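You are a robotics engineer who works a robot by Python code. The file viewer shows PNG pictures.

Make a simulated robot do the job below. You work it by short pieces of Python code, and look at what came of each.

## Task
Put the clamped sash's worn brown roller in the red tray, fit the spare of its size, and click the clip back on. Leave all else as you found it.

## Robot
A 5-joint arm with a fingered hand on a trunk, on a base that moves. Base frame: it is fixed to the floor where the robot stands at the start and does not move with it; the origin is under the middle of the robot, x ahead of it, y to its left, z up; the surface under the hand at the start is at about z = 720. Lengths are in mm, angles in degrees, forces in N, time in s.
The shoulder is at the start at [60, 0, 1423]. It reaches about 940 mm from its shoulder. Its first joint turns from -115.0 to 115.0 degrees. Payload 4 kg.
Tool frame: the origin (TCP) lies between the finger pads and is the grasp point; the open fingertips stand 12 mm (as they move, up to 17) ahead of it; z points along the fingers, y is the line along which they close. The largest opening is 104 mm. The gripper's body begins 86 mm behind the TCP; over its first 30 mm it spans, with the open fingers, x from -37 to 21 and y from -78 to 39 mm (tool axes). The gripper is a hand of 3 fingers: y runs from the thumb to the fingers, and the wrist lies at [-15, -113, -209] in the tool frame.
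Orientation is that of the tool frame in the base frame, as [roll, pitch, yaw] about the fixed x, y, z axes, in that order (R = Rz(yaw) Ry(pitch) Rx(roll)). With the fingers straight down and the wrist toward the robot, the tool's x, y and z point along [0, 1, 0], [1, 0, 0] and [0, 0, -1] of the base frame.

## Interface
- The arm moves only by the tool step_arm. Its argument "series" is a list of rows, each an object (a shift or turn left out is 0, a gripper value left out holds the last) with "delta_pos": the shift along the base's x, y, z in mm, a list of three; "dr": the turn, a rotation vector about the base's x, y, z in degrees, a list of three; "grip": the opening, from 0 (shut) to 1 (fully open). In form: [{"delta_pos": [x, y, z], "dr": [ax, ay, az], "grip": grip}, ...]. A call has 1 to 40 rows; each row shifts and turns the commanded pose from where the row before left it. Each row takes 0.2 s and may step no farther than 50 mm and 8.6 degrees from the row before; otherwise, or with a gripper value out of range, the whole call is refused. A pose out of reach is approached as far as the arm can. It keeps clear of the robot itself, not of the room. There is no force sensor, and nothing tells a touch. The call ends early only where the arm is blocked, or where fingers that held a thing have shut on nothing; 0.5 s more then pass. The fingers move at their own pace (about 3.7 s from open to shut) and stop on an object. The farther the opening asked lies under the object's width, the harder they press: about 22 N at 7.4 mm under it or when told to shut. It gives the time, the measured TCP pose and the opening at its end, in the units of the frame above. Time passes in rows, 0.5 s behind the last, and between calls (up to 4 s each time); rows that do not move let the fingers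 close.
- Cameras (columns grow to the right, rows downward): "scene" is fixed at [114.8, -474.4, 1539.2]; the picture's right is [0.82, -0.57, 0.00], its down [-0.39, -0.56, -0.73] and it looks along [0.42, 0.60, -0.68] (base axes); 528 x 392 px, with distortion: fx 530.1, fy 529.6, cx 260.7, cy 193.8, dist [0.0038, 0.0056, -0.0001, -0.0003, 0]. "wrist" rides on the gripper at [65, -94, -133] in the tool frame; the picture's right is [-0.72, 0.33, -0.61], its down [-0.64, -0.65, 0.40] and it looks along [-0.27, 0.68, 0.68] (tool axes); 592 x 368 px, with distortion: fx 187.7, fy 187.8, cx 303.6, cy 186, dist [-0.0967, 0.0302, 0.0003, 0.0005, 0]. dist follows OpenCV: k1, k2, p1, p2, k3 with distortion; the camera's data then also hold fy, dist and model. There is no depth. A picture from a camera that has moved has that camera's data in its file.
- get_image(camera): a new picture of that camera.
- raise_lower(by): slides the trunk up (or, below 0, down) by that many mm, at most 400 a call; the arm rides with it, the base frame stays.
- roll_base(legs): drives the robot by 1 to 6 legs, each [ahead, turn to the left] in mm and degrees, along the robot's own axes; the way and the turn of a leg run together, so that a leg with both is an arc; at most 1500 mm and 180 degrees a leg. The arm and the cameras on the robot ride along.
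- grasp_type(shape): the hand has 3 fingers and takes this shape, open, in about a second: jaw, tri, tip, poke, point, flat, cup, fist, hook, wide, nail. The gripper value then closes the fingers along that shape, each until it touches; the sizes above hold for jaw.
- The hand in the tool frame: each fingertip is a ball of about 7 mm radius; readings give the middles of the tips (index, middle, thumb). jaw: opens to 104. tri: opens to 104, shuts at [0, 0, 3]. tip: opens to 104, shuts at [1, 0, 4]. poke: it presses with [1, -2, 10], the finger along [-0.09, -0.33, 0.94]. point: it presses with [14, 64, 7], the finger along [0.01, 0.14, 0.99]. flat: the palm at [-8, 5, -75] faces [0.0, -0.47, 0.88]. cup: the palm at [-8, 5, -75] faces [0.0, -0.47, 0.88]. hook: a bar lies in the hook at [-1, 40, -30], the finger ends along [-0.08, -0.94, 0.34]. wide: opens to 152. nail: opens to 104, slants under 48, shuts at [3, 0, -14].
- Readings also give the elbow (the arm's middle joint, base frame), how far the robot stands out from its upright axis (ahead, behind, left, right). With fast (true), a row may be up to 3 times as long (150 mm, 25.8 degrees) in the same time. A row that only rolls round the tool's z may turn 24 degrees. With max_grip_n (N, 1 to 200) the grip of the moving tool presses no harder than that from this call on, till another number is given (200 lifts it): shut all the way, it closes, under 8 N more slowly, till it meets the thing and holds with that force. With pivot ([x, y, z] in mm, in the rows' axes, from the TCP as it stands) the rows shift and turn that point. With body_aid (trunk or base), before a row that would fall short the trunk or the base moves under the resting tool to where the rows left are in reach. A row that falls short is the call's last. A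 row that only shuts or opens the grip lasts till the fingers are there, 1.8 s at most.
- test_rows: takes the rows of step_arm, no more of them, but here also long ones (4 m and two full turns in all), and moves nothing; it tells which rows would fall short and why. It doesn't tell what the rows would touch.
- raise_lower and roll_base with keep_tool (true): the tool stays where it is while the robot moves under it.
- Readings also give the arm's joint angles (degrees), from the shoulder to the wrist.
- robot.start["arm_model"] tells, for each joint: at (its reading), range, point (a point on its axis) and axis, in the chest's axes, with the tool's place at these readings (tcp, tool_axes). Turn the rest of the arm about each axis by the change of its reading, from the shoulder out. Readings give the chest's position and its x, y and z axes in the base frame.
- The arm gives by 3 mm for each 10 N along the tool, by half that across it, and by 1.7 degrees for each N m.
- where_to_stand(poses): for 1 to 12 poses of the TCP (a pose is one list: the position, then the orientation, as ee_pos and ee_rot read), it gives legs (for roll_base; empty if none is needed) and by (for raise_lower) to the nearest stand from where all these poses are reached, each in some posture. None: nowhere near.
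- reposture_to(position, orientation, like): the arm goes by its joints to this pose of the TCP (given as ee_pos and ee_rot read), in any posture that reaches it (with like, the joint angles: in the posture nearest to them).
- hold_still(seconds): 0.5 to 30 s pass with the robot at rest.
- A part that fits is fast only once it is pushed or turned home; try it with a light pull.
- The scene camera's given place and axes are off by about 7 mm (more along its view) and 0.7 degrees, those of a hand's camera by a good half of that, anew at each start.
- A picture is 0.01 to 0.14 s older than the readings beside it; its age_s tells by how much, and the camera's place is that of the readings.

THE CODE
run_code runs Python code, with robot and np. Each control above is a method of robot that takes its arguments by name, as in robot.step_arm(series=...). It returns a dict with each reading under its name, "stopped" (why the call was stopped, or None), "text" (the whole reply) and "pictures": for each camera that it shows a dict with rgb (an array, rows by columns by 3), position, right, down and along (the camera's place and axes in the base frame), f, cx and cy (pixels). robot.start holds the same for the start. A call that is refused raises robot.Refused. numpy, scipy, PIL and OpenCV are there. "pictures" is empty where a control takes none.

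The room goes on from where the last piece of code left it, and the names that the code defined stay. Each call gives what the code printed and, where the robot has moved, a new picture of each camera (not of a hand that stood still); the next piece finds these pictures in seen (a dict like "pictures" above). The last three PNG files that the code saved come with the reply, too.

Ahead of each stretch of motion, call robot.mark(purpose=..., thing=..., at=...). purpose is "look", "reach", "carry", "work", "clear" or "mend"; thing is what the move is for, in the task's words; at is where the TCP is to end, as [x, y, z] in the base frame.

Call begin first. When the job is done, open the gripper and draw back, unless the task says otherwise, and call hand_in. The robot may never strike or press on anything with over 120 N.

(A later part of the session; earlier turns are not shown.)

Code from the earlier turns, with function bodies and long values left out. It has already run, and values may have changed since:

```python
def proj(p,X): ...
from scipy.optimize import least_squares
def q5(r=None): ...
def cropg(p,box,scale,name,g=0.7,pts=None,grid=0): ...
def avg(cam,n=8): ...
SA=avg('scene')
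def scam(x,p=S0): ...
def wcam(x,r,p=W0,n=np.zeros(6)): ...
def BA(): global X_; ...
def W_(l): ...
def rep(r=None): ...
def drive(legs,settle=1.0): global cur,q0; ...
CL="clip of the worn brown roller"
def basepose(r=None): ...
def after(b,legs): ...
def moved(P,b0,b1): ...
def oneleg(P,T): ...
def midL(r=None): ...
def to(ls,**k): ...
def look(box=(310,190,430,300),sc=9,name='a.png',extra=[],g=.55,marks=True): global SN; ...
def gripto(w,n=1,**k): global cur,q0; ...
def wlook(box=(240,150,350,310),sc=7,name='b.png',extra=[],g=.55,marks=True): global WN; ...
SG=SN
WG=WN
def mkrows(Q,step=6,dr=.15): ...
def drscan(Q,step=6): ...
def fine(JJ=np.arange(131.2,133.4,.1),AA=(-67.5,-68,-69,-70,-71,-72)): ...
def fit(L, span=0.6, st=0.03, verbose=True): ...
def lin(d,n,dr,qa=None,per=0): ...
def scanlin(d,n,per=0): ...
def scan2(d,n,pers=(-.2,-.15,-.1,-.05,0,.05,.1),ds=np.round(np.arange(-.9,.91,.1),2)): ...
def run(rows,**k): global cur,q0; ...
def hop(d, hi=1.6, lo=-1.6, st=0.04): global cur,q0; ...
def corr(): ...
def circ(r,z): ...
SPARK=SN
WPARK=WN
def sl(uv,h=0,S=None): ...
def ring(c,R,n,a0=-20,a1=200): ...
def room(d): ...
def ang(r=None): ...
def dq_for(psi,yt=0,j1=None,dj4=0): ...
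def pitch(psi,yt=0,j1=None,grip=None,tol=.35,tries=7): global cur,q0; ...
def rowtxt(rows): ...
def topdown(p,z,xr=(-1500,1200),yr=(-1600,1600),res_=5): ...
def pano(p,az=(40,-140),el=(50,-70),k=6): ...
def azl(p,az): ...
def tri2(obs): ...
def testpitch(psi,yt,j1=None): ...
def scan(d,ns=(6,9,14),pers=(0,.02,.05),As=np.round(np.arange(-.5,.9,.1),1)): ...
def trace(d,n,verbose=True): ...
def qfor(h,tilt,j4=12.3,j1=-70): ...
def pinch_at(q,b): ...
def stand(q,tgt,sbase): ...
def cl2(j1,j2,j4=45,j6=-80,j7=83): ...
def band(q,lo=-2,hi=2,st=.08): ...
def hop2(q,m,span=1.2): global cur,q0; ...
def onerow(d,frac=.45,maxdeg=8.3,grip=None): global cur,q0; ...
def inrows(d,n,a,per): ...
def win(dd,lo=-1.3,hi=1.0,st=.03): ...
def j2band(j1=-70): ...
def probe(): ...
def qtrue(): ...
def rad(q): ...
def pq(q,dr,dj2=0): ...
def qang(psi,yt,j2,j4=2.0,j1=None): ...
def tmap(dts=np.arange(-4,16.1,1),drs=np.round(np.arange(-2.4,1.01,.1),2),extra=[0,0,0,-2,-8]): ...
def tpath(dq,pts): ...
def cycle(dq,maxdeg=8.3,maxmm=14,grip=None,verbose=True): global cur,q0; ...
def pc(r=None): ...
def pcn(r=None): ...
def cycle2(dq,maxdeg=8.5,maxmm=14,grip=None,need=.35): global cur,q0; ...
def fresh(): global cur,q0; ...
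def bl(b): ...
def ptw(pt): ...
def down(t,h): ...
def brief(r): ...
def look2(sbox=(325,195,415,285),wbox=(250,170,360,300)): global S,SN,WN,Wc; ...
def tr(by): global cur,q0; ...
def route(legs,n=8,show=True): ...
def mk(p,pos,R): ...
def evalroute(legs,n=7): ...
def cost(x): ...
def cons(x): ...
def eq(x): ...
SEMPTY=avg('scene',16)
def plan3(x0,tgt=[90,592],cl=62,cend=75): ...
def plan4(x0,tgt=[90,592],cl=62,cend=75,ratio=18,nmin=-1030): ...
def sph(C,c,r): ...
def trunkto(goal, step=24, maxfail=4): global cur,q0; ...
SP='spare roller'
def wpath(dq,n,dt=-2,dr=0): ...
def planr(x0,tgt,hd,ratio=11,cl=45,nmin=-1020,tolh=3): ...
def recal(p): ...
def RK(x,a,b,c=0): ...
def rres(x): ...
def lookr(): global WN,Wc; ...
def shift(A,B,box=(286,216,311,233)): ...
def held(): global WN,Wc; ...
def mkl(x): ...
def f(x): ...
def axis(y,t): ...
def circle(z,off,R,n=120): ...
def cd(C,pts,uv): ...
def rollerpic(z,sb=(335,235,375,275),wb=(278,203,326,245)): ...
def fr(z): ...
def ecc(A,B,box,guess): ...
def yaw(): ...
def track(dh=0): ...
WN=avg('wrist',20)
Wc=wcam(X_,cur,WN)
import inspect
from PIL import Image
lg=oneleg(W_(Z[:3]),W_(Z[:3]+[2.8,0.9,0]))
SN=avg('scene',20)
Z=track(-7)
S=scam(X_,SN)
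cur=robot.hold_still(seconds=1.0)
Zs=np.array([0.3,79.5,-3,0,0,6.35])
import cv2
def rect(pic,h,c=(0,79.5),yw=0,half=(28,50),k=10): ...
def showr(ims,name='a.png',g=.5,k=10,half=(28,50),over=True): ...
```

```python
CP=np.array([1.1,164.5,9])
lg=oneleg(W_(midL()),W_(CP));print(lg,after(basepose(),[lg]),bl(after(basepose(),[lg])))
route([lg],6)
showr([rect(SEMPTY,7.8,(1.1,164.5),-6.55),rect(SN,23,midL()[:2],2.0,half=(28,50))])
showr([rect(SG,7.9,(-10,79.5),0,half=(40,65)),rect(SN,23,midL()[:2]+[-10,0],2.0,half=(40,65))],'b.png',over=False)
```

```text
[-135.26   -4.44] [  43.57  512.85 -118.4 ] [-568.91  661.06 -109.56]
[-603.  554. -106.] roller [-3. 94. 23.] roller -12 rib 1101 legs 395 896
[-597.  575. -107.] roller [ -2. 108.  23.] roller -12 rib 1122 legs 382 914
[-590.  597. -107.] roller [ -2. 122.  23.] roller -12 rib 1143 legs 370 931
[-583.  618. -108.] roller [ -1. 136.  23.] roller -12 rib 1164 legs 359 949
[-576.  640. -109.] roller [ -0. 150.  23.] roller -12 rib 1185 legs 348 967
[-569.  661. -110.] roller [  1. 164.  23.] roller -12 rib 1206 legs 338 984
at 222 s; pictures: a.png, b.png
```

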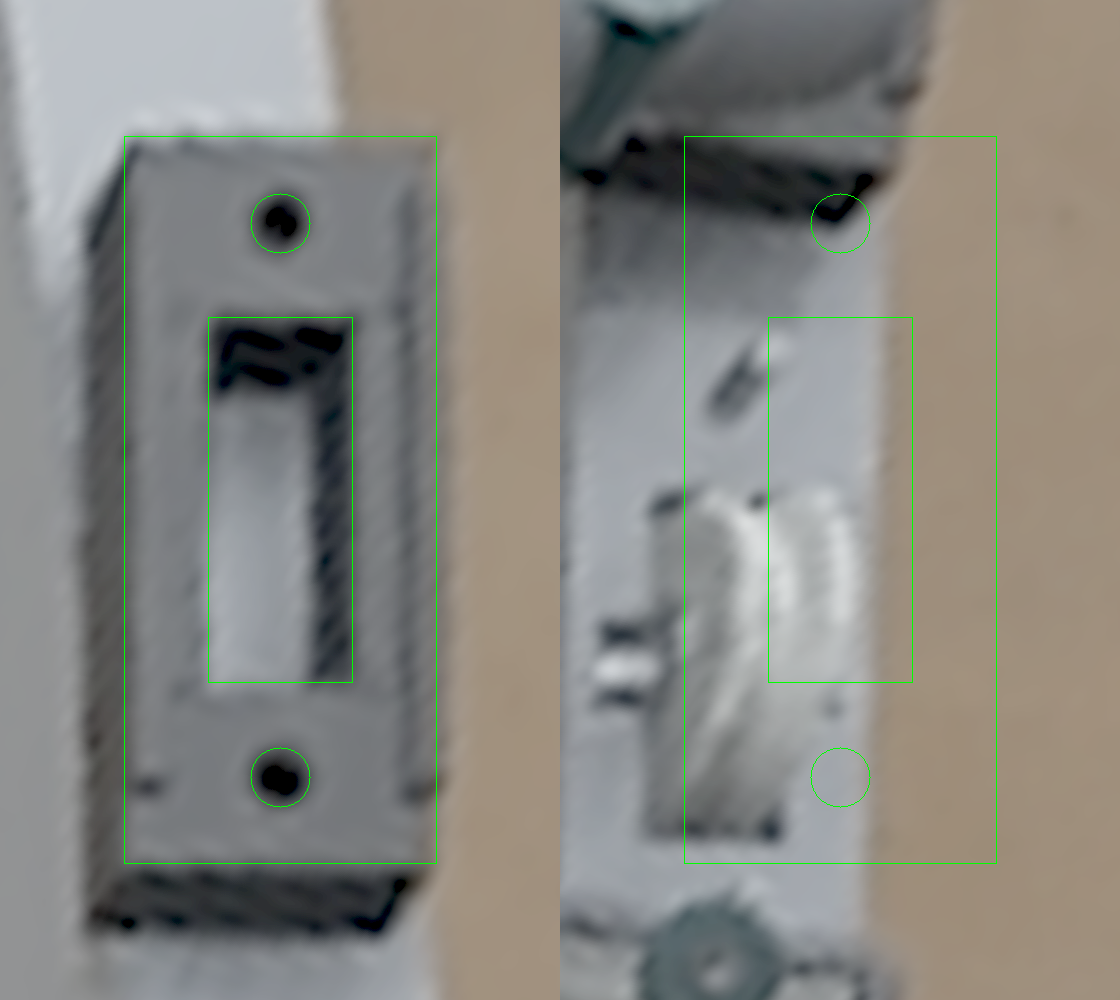

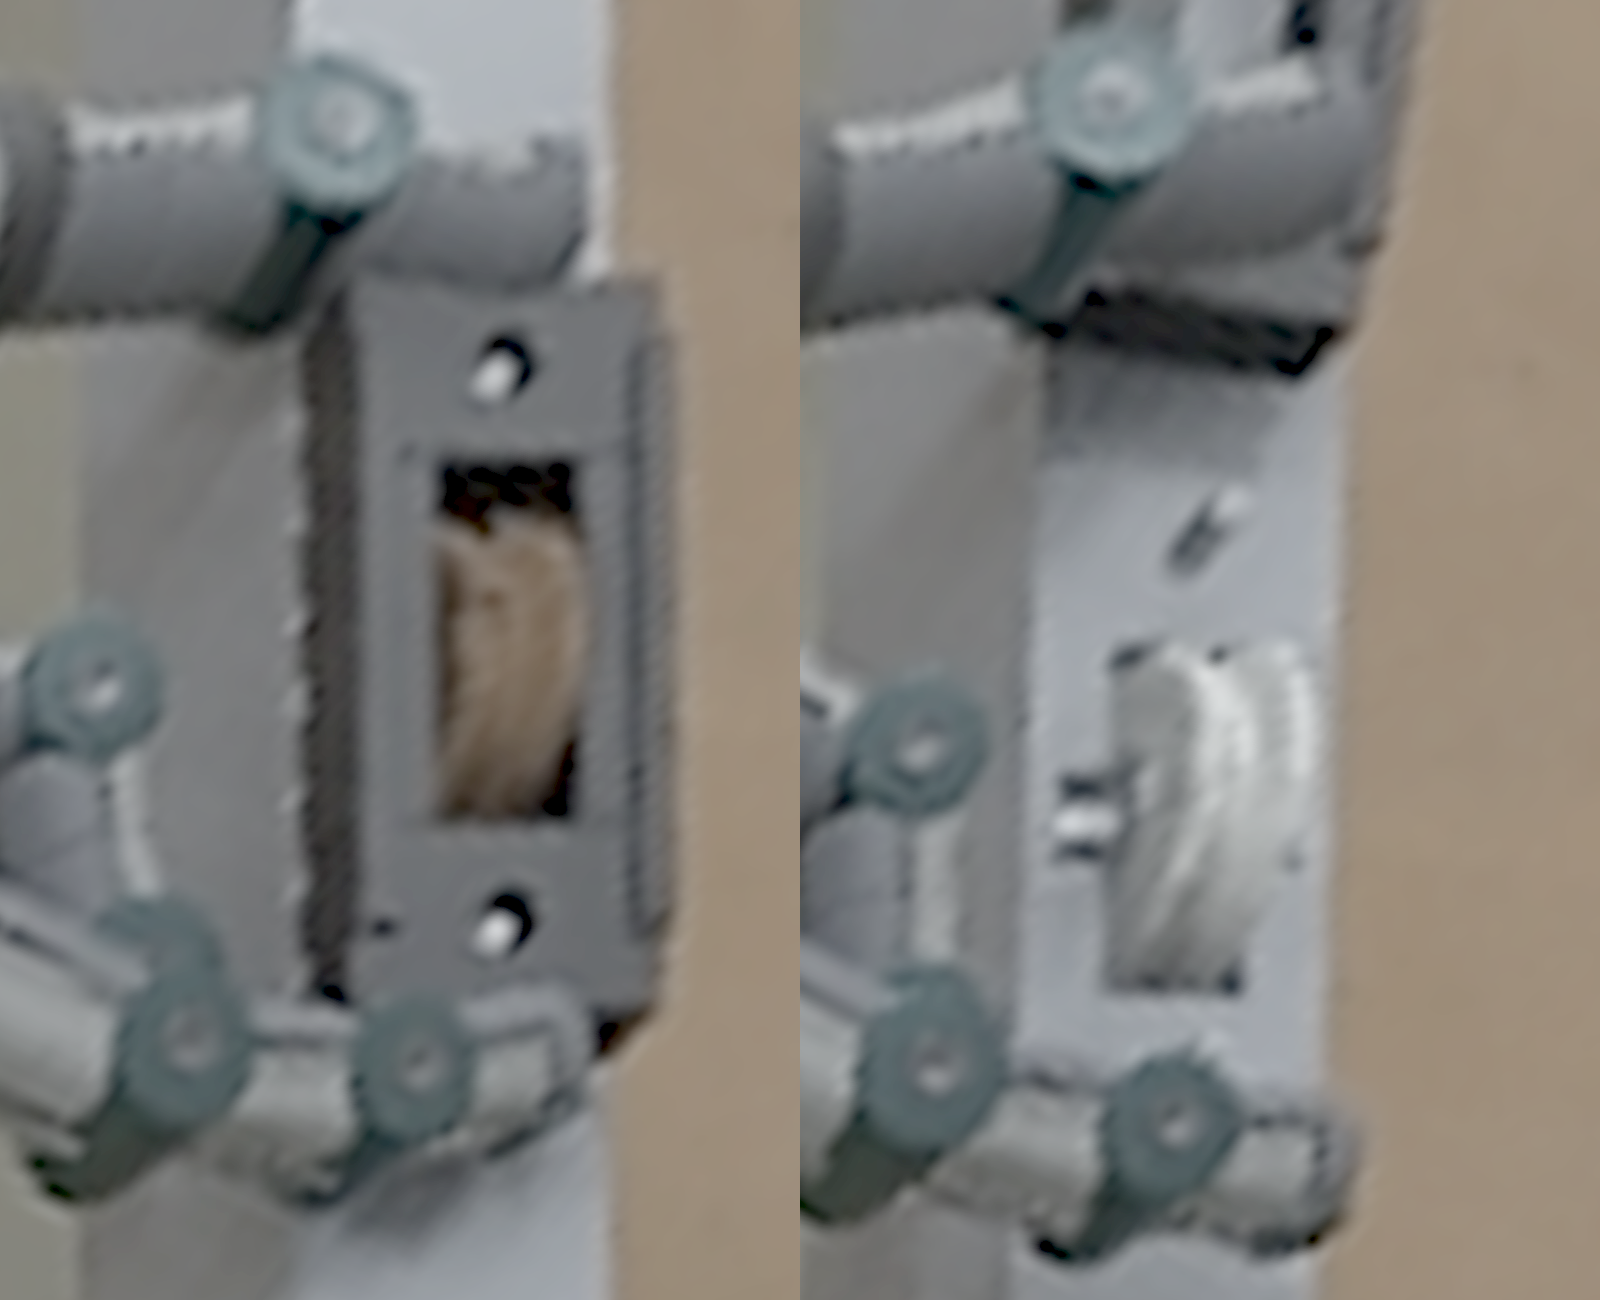

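```python
b0=basepose();Pm=W_(midL());Tg=W_(CP)
def f(x):
    lg=[[x[0],-5.8],[x[1],x[2]]];b=after(b0,lg);return np.r_[(moved(Pm,b0,b)-Tg)[:2],(b[2]+120.7)*10]
x=least_squares(f,[-20,-148,-.7]).x;legs=[[x[0],-5.8],[x[1],x[2]]];print(legs,f(x));o=route(legs,4)
assert -60<x[0]<10 and abs(x[2])<3
robot.mark(purpose='reach',thing=CL,at=[float(v) for v in Tg])
tr(7)
if not cur['stopped'] and midL()[2]>28: drive(legs)
look2(sbox=(290,160,390,260))
```

```text
[[np.float64(20.780643693233998), -5.8], [np.float64(-183.9495112946542), np.float64(-0.9340205728210177)]] [ 0. -0.  0.]
[-611.  527. -107.] roller [-16.  60.  23.] roller -12 rib 1074 legs 412 875
[-612.  522. -108.] roller [-29.  40.  23.] roller 1 rib 1070 legs 416 871
[-614.  517. -109.] roller [-43.  21.  23.] roller 15 rib 1065 legs 419 867
[-616.  512. -111.] roller [-58.   2.  23.] roller 30 rib 1060 legs 423 863

[-599.  555. -111.] roller [-43.  42.  23.] roller 15 rib 1102 legs 391 896
[-582.  598. -111.] roller [-29.  83.  23.] roller 1 rib 1144 legs 362 929
[-566.  641. -112.] roller [-14. 123.  23.] roller -12 rib 1186 legs 337 964
[-549.  684. -112.] roller [  1. 164.  23.] roller -12 rib 1229 legs 317 999

Traceback (most recent call last):
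  File "code229", line 5, in <module>
    assert -60<x[0]<10 and abs(x[2])<3
           ^^^^^^^^^^^^^^^^^^^^^^^^^^^
AssertionError
at 222 s; pictures: none, as the robot has not moved
```

```python
def f(x):
    lg=[[0,-5.9],[x[0],x[1]]];b=after(b0,lg);return (moved(Pm,b0,b)-Tg)[:2]
x=least_squares(f,[-148,-.7]).x;legs=[[0,-5.9],[x[0],x[1]]];print(legs,after(b0,legs));o=route(legs,4)
assert abs(x[1])<3
robot.mark(purpose='reach',thing=CL,at=[float(v) for v in Tg])
tr(7)
if not cur['stopped'] and midL()[2]>28: drive(legs)
look2(sbox=(290,160,390,260))
```

```text
[[0, -5.9], [np.float64(-159.4410889928882), np.float64(-0.5261519590448666)]] [  63.93  529.4  -120.39]
[-609.  532. -107.] roller [-15.  65.  23.] roller -12 rib 1079 legs 409 879
[-609.  532. -108.] roller [-27.  50.  23.] roller -1 rib 1079 legs 409 879
[-609.  532. -110.] roller [-39.  35.  23.] roller 11 rib 1079 legs 409 879
[-609.  532. -111.] roller [-52.  20.  23.] roller 24 rib 1079 legs 409 879

[-595.  569. -111.] roller [-39.  56.  23.] roller 11 rib 1116 legs 382 907
[-580.  606. -111.] roller [-26.  92.  23.] roller -2 rib 1152 legs 358 937
[-566.  643. -111.] roller [-13. 128.  23.] roller -12 rib 1189 legs 337 967
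[-551.  681. -112.] roller [  1. 164.  23.] roller -12 rib 1226 legs 319 997

t 222.3 [509.6, -147.8, 1019.8] [-69.8, 133.9, 0.0, 1.2, 0.0, -48.2, 92.4] wrist z 990.8 |  []
   mid [-3.24 81.19 31.14] index [-1.45 30.73 31.6 ] thumb [ -5.03 131.66  30.68] psi 3.8 ytilt 0.0 yaw 1.8 w 86.4 trunk 1.0 base [-16.1, 391.5, -114.1]
   closed pinch [-3.04 80.   25.69] middle [-1.8  68.33 20.23] thumb [-4.28 91.67 31.14] yaw -83.9 tilt -24.9
[[0.4, 49.3, 3.9], [-8.0, -3.3, -46.5], [-0.5, -51.7, 3.5]]
t 224.8 [525.8, -65.8, 1018.4] [-69.9, 133.7, 0.0, 1.5, 0.0, -48.3, 92.4] wrist z 989.3 |  []
   mid [  0.61 164.84  29.94] index [ -3.41 114.5   30.38] thumb [  4.63 215.18  29.5 ] psi 3.8 ytilt -0.0 yaw -4.8 w 86.4 trunk 1.0 base [66.4, 526.4, -120.4]
at 226 s; pictures: scene, wrist, a.png, b.png
```

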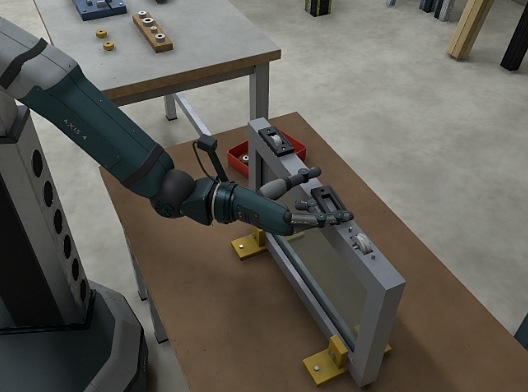

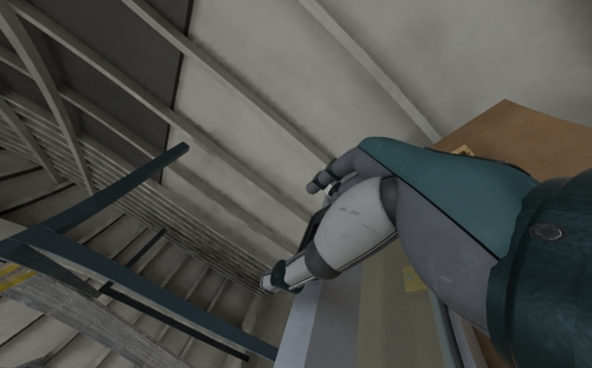

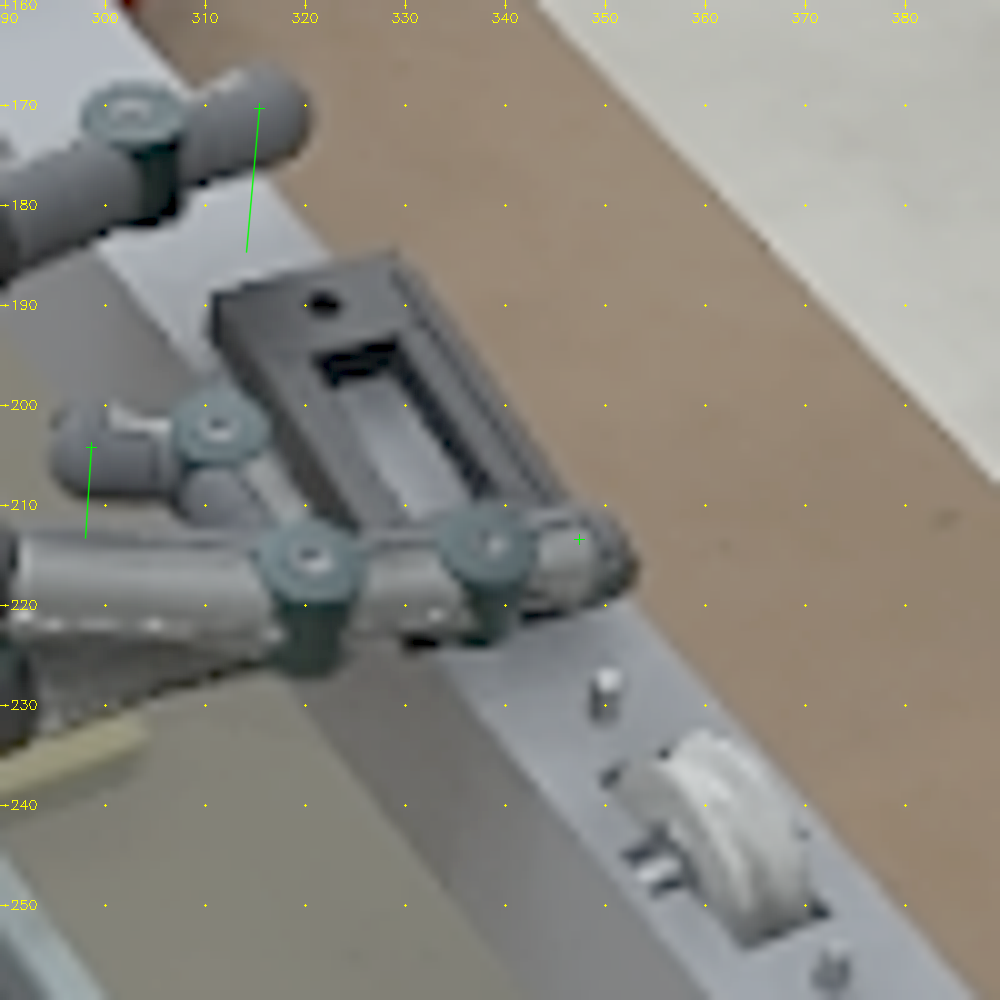

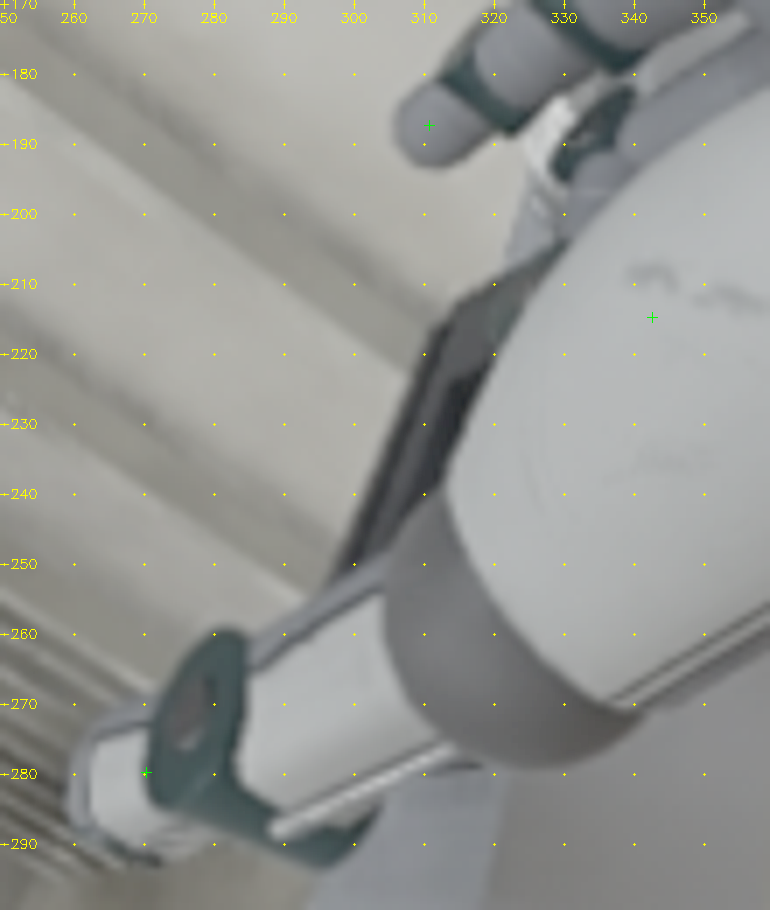

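```python
gripto(79.5)
tr(-20)
look2(sbox=(290,160,390,260))
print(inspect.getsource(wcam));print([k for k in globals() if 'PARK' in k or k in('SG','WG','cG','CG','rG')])
showr([rect(SN,7.8,(1.1-8,164.5),-6.55,half=(40,65)),rect(SPARK,7.8,(2-8,165),-5,half=(40,65))],'c.png',over=False)
```

```text
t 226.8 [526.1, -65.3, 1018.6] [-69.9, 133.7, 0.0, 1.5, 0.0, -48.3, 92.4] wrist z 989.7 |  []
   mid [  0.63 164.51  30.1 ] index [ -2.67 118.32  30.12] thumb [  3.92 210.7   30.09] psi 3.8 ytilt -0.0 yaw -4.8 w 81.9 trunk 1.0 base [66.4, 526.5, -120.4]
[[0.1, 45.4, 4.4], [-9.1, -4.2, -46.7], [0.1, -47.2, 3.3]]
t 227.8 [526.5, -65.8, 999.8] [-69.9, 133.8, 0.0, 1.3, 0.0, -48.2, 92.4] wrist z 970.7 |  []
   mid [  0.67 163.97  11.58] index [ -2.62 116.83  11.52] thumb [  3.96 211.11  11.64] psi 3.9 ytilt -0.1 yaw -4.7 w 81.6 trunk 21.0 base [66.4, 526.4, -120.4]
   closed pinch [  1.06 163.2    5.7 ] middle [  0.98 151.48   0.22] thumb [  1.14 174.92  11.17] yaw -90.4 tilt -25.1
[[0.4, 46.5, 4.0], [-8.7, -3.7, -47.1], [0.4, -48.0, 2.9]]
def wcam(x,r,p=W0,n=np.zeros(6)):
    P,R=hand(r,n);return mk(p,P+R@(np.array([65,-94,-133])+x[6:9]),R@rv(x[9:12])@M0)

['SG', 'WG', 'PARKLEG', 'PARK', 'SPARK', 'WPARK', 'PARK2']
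at 228 s; pictures: scene, wrist, a.png, b.png, c.png
```

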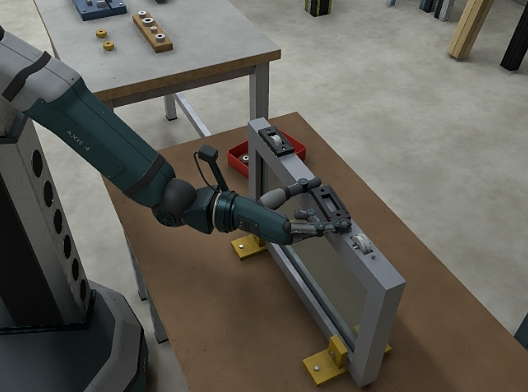

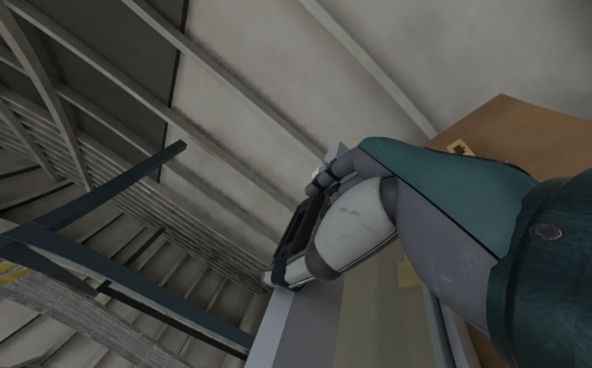

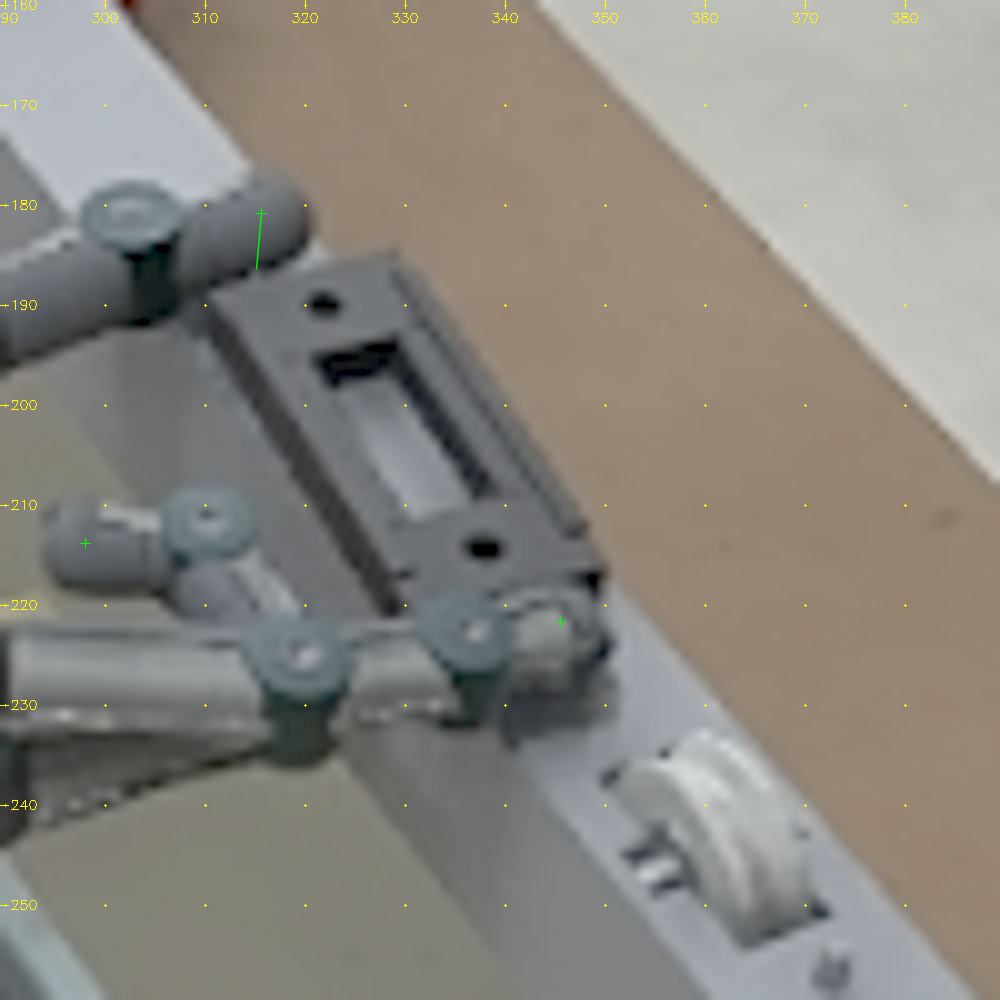

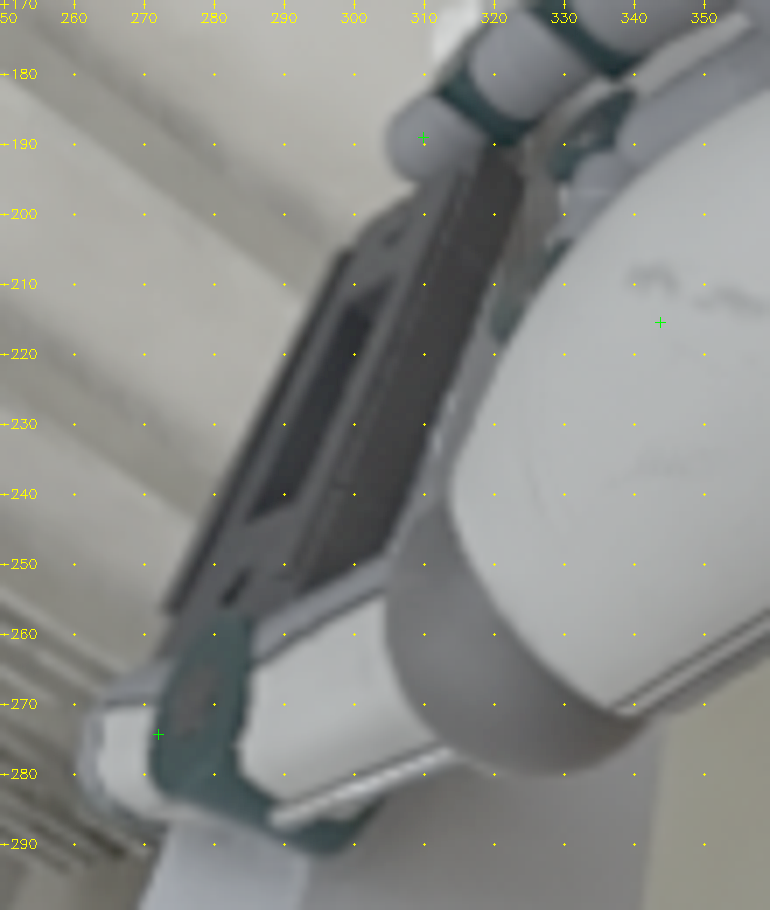

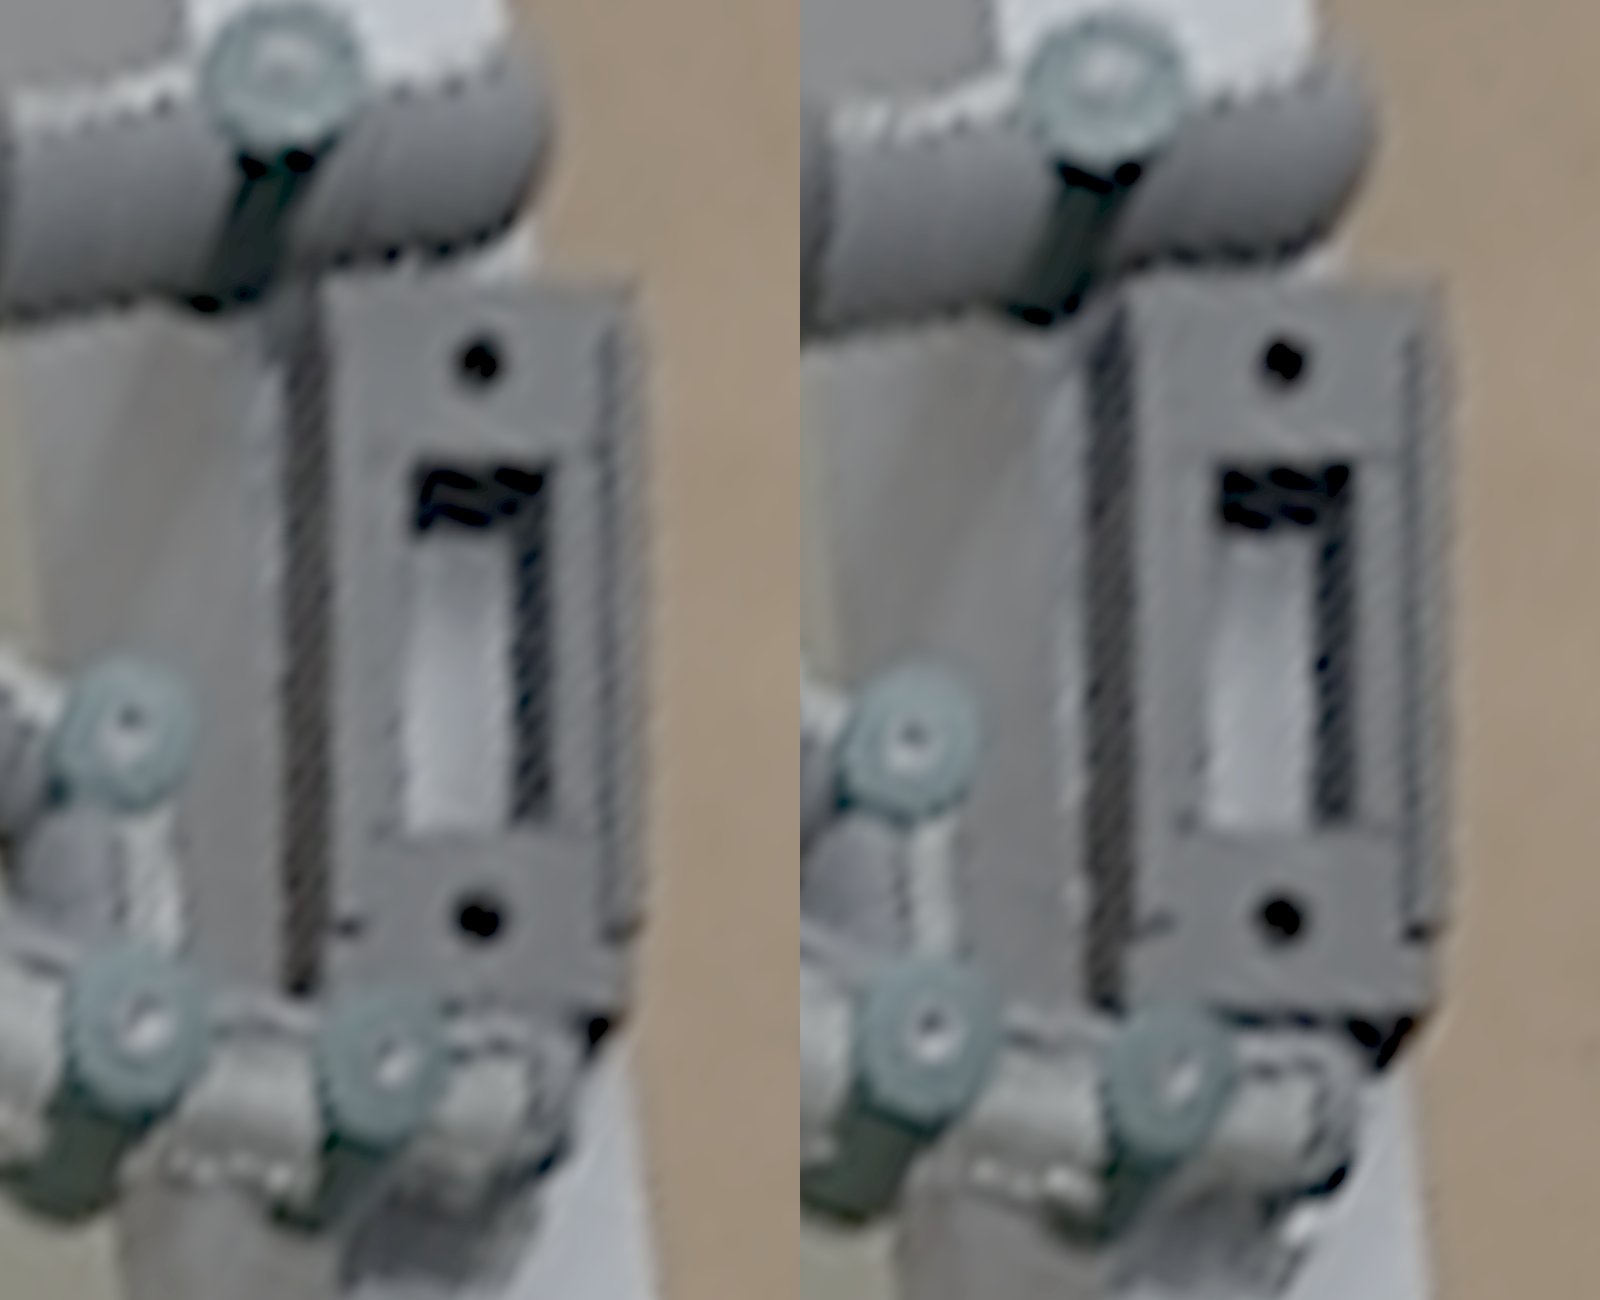

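```python
def side(ps,box=(255,175,335,295),sc=7,name='a.png',g=.5):
    out=[]
    for p in ps:
        im=p['rgb'][box[1]:box[3],box[0]:box[2]];im=cv2.resize(im,None,fx=sc,fy=sc,interpolation=cv2.INTER_CUBIC);im=(255*(im/255.)**g).astype(np.uint8)
        for x in range(-box[0]%10,box[2]-box[0],10):
            for y in range(-box[1]%10,box[3]-box[1],10): cv2.circle(im,(int((x+.5)*sc),int((y+.5)*sc)),1,(255,255,0),-1)
        out.append(im)
    Image.fromarray(np.hstack(out)).save(name)
side([WG,WPARK,WN])
for A in (WG,WPARK): print(ecc(A,WN,(283,215,305,250),np.array([1.,0.])))
P=W_(np.array([1.1,164.5,7.8]))
for d in np.eye(3): print(proj(Wc,W_(np.array([1.1,164.5,7.8])+d))[0]-proj(Wc,P)[0])
```

```text
(array([-7.41,  0.61]), 0.7022665829475797)
(array([2.73, 1.14]), 0.9952222149004889)
[-0.63  0.4 ]
[-0.33  0.86]
[-0.86 -0.62]
at 228 s; pictures: a.png
```

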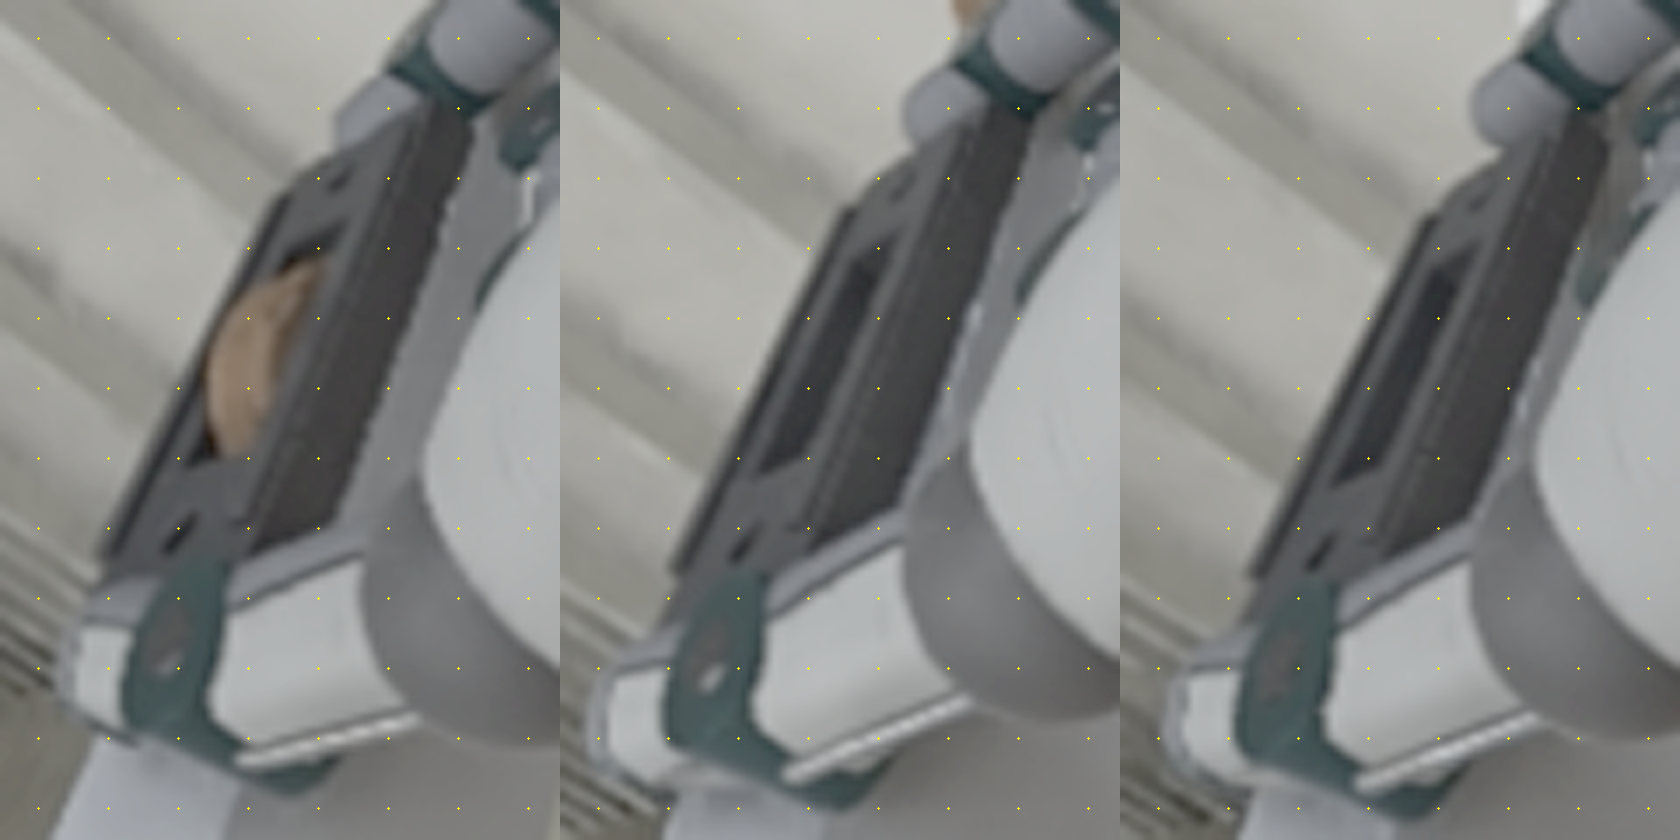

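```python
tr(-2.8)
WN=avg('wrist');sh,c=ecc(WPARK,WN,(283,215,305,250),np.array([0.,0.]));print(sh,c)
if sh[0]<1.3:
    gripto(62,max_grip_n=25)
    cur=robot.hold_still(seconds=.5);q0=q5();rep()
look2(sbox=(290,160,390,260));WG2=WN;SG2=SN;cG2=cur
side([WG,WPARK,WN],name='b.png')
showr([rect(SN,7.8,(1.1,164.5),-6.55),rect(SG,8.3,(0.25,79.5))],'c.png')
```

```text
t 228.6 [526.1, -66.1, 995.4] [-69.9, 133.7, 0.0, 1.2, 0.0, -47.9, 92.5] wrist z 966.6 |  []
   mid [  0.01 163.59   7.21] index [ -2.44 118.45   5.86] thumb [  2.47 208.73   8.56] psi 3.9 ytilt -0.2 yaw -4.6 w 77.3 trunk 23.0 base [66.4, 526.4, -120.4]
   closed pinch [  0.71 162.86   1.3 ] middle [  0.65 151.14  -4.2 ] thumb [  0.77 174.57   6.79] yaw -90.3 tilt -25.2
[[-0.8, 44.5, 4.2], [-8.7, -3.7, -47.1], [1.7, -45.9, 2.1]]
[-0.13  1.6 ] 0.9891900569999607
t 229.5 [526.0, -66.0, 995.3] [-69.9, 133.7, 0.0, 1.2, 0.0, -47.9, 92.5] wrist z 966.5 |  []
   mid [  1.   164.23   8.64] index [ -1.26 123.14   6.84] thumb [  3.25 205.33  10.43] psi 3.9 ytilt -0.2 yaw -4.6 w 70.7 trunk 23.0 base [66.4, 526.5, -120.4]
[[0.2, 39.8, 5.2], [-8.6, -3.2, -55.6], [3.6, -42.5, 3.4]]
   mid [  0.35 164.18   9.15] index [ -2.54 123.04   7.86] thumb [  3.25 205.33  10.43] psi 3.9 ytilt -0.2 yaw -4.6 w 70.7 trunk 23.0 base [66.4, 526.5, -120.4]
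at 230 s; pictures: scene, wrist, a.png, b.png, c.png
```

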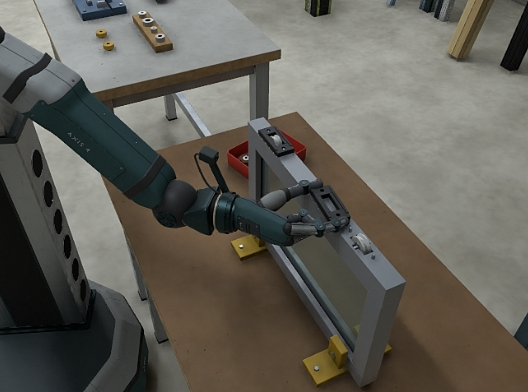

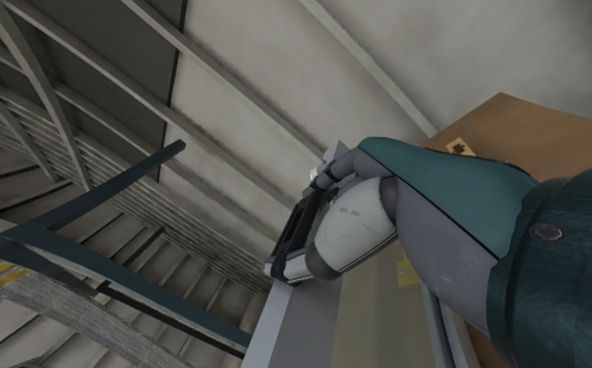

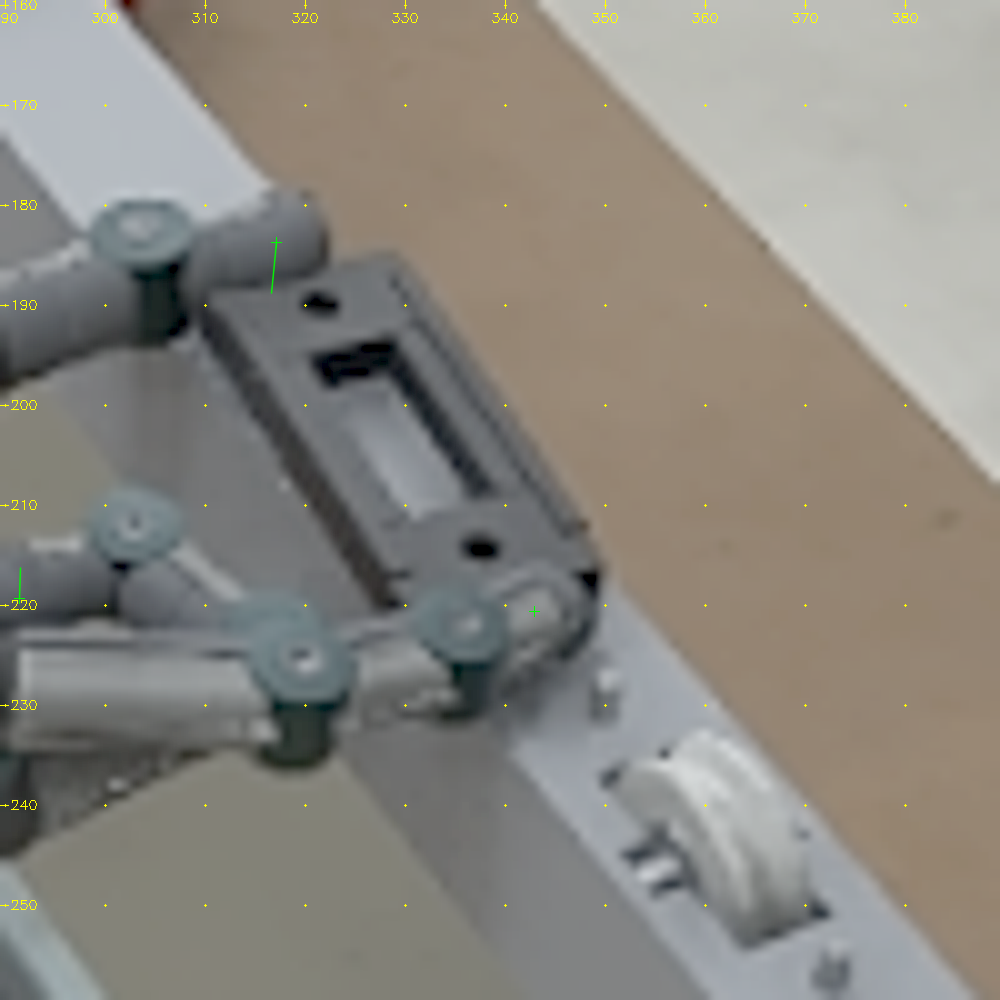

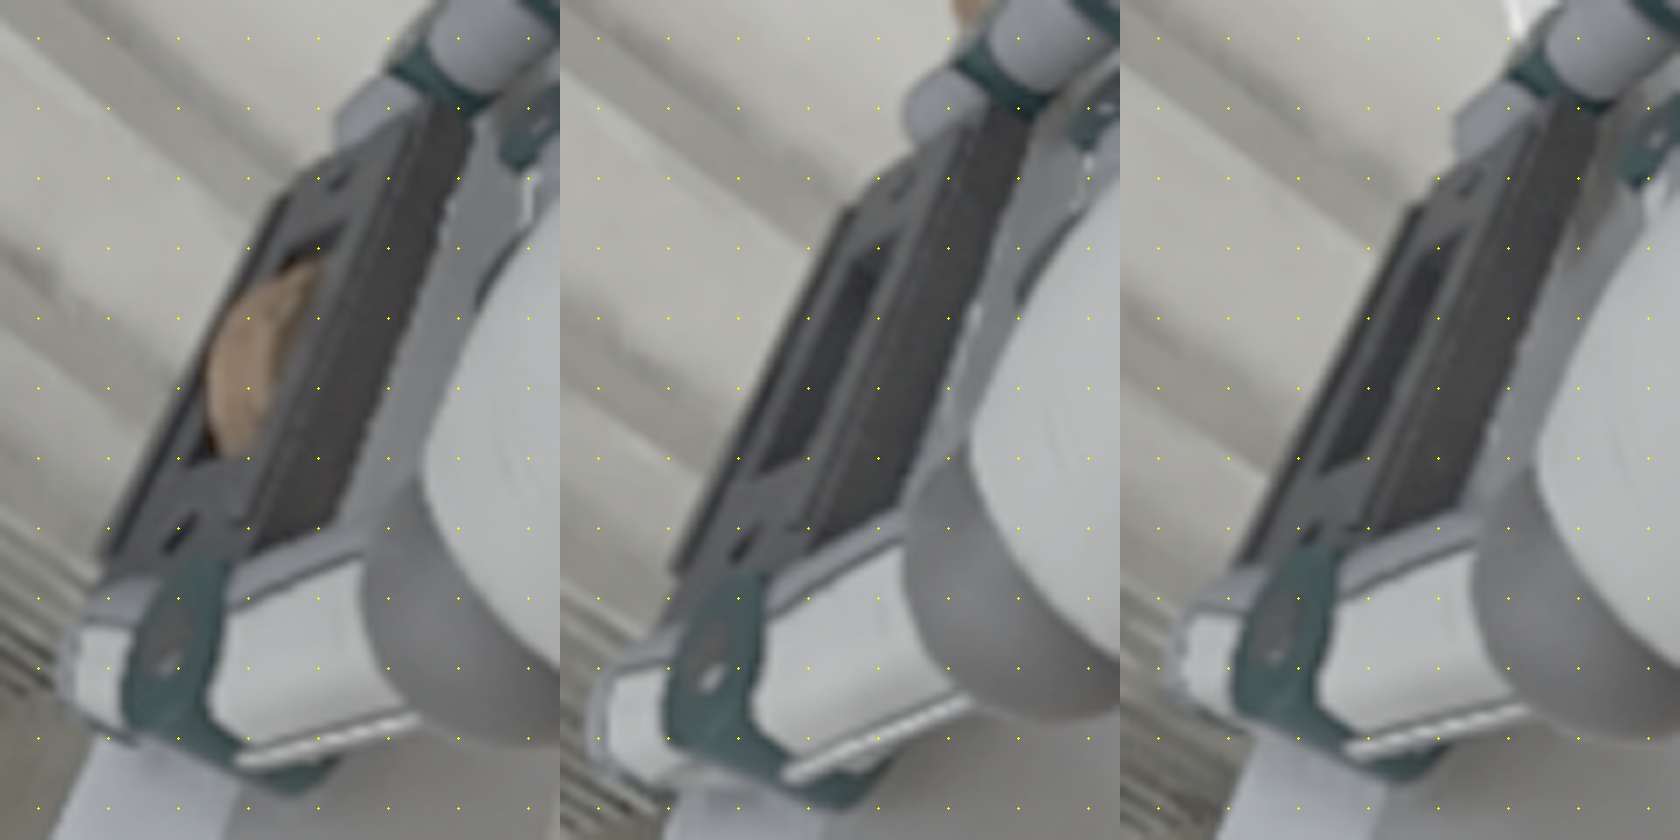

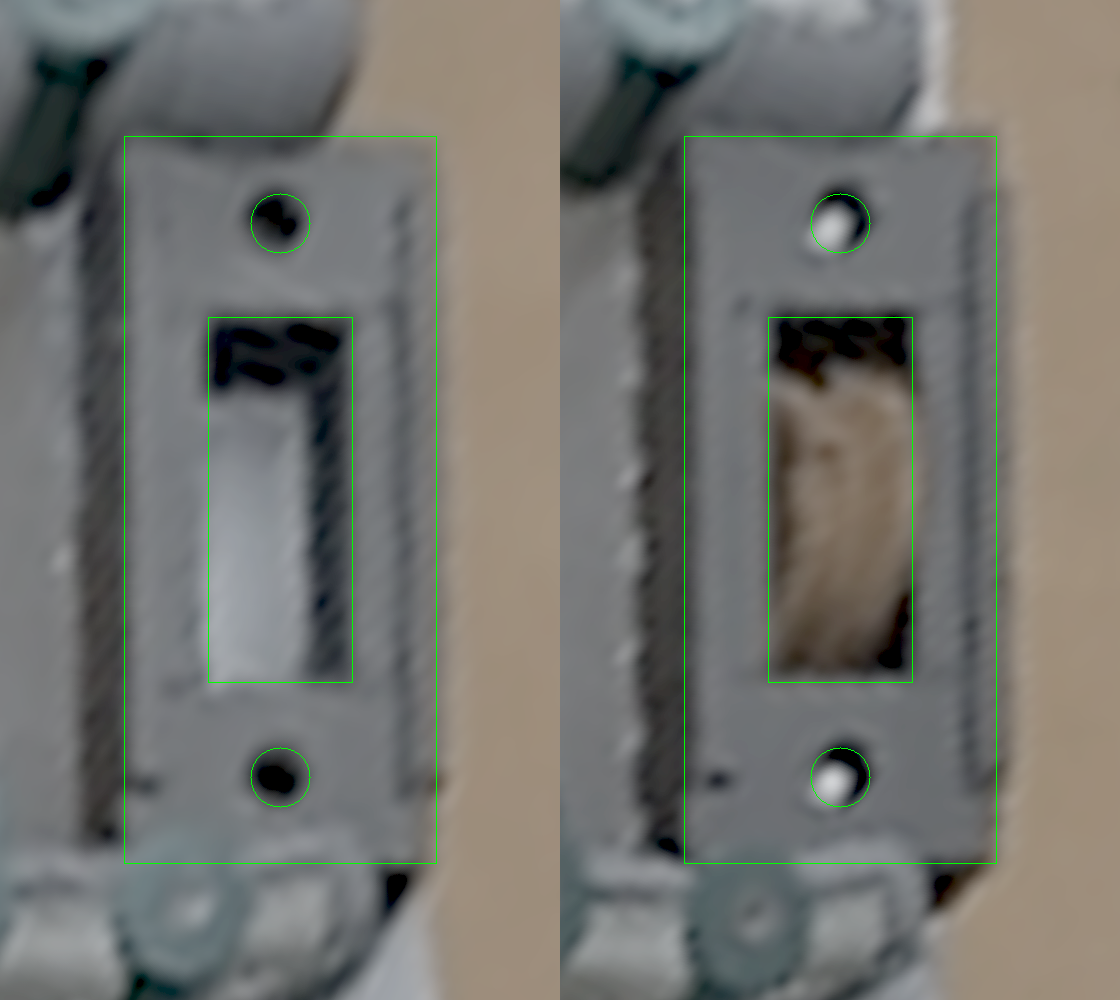

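```python
robot.mark(purpose='carry',thing=CL,at=[float(v) for v in W_(np.array([-3,79.5,9]))])
tr(7)
look2(sbox=(290,160,390,260))
side([WG,WG2,WN],name='b.png');print(ecc(WG2,WN,(283,215,305,250),np.array([0.,0.])))
showr([rect(SN,7.8+6,(0.7,164.5),-6.55),rect(SG2,7.8,(0.7,164.5),-6.55)],'c.png')
```

```text
t 231.1 [526.6, -66.6, 1005.5] [-69.9, 133.9, 0.0, 0.8, 0.0, -47.9, 92.5] wrist z 975.6 | the held thing left the tool []
   mid [ -0.48 162.85  17.8 ] index [ -3.54 117.75  16.89] thumb [  2.58 207.95  18.71] psi 4.1 ytilt -0.1 yaw -4.7 w 72.8 trunk 16.0 base [66.4, 526.4, -120.4]
   closed pinch [  1.3  162.41  11.41] middle [  1.24 150.69   5.95] thumb [  1.36 174.14  16.87] yaw -90.3 tilt -25.0
[[0.1, 44.9, 2.7], [-9.0, -4.1, -48.2], [1.9, -45.5, 1.6]]
(array([ 0.3 , 10.91]), 0.7637310333413769)
at 231 s; pictures: scene, wrist, a.png, b.png, c.png
```

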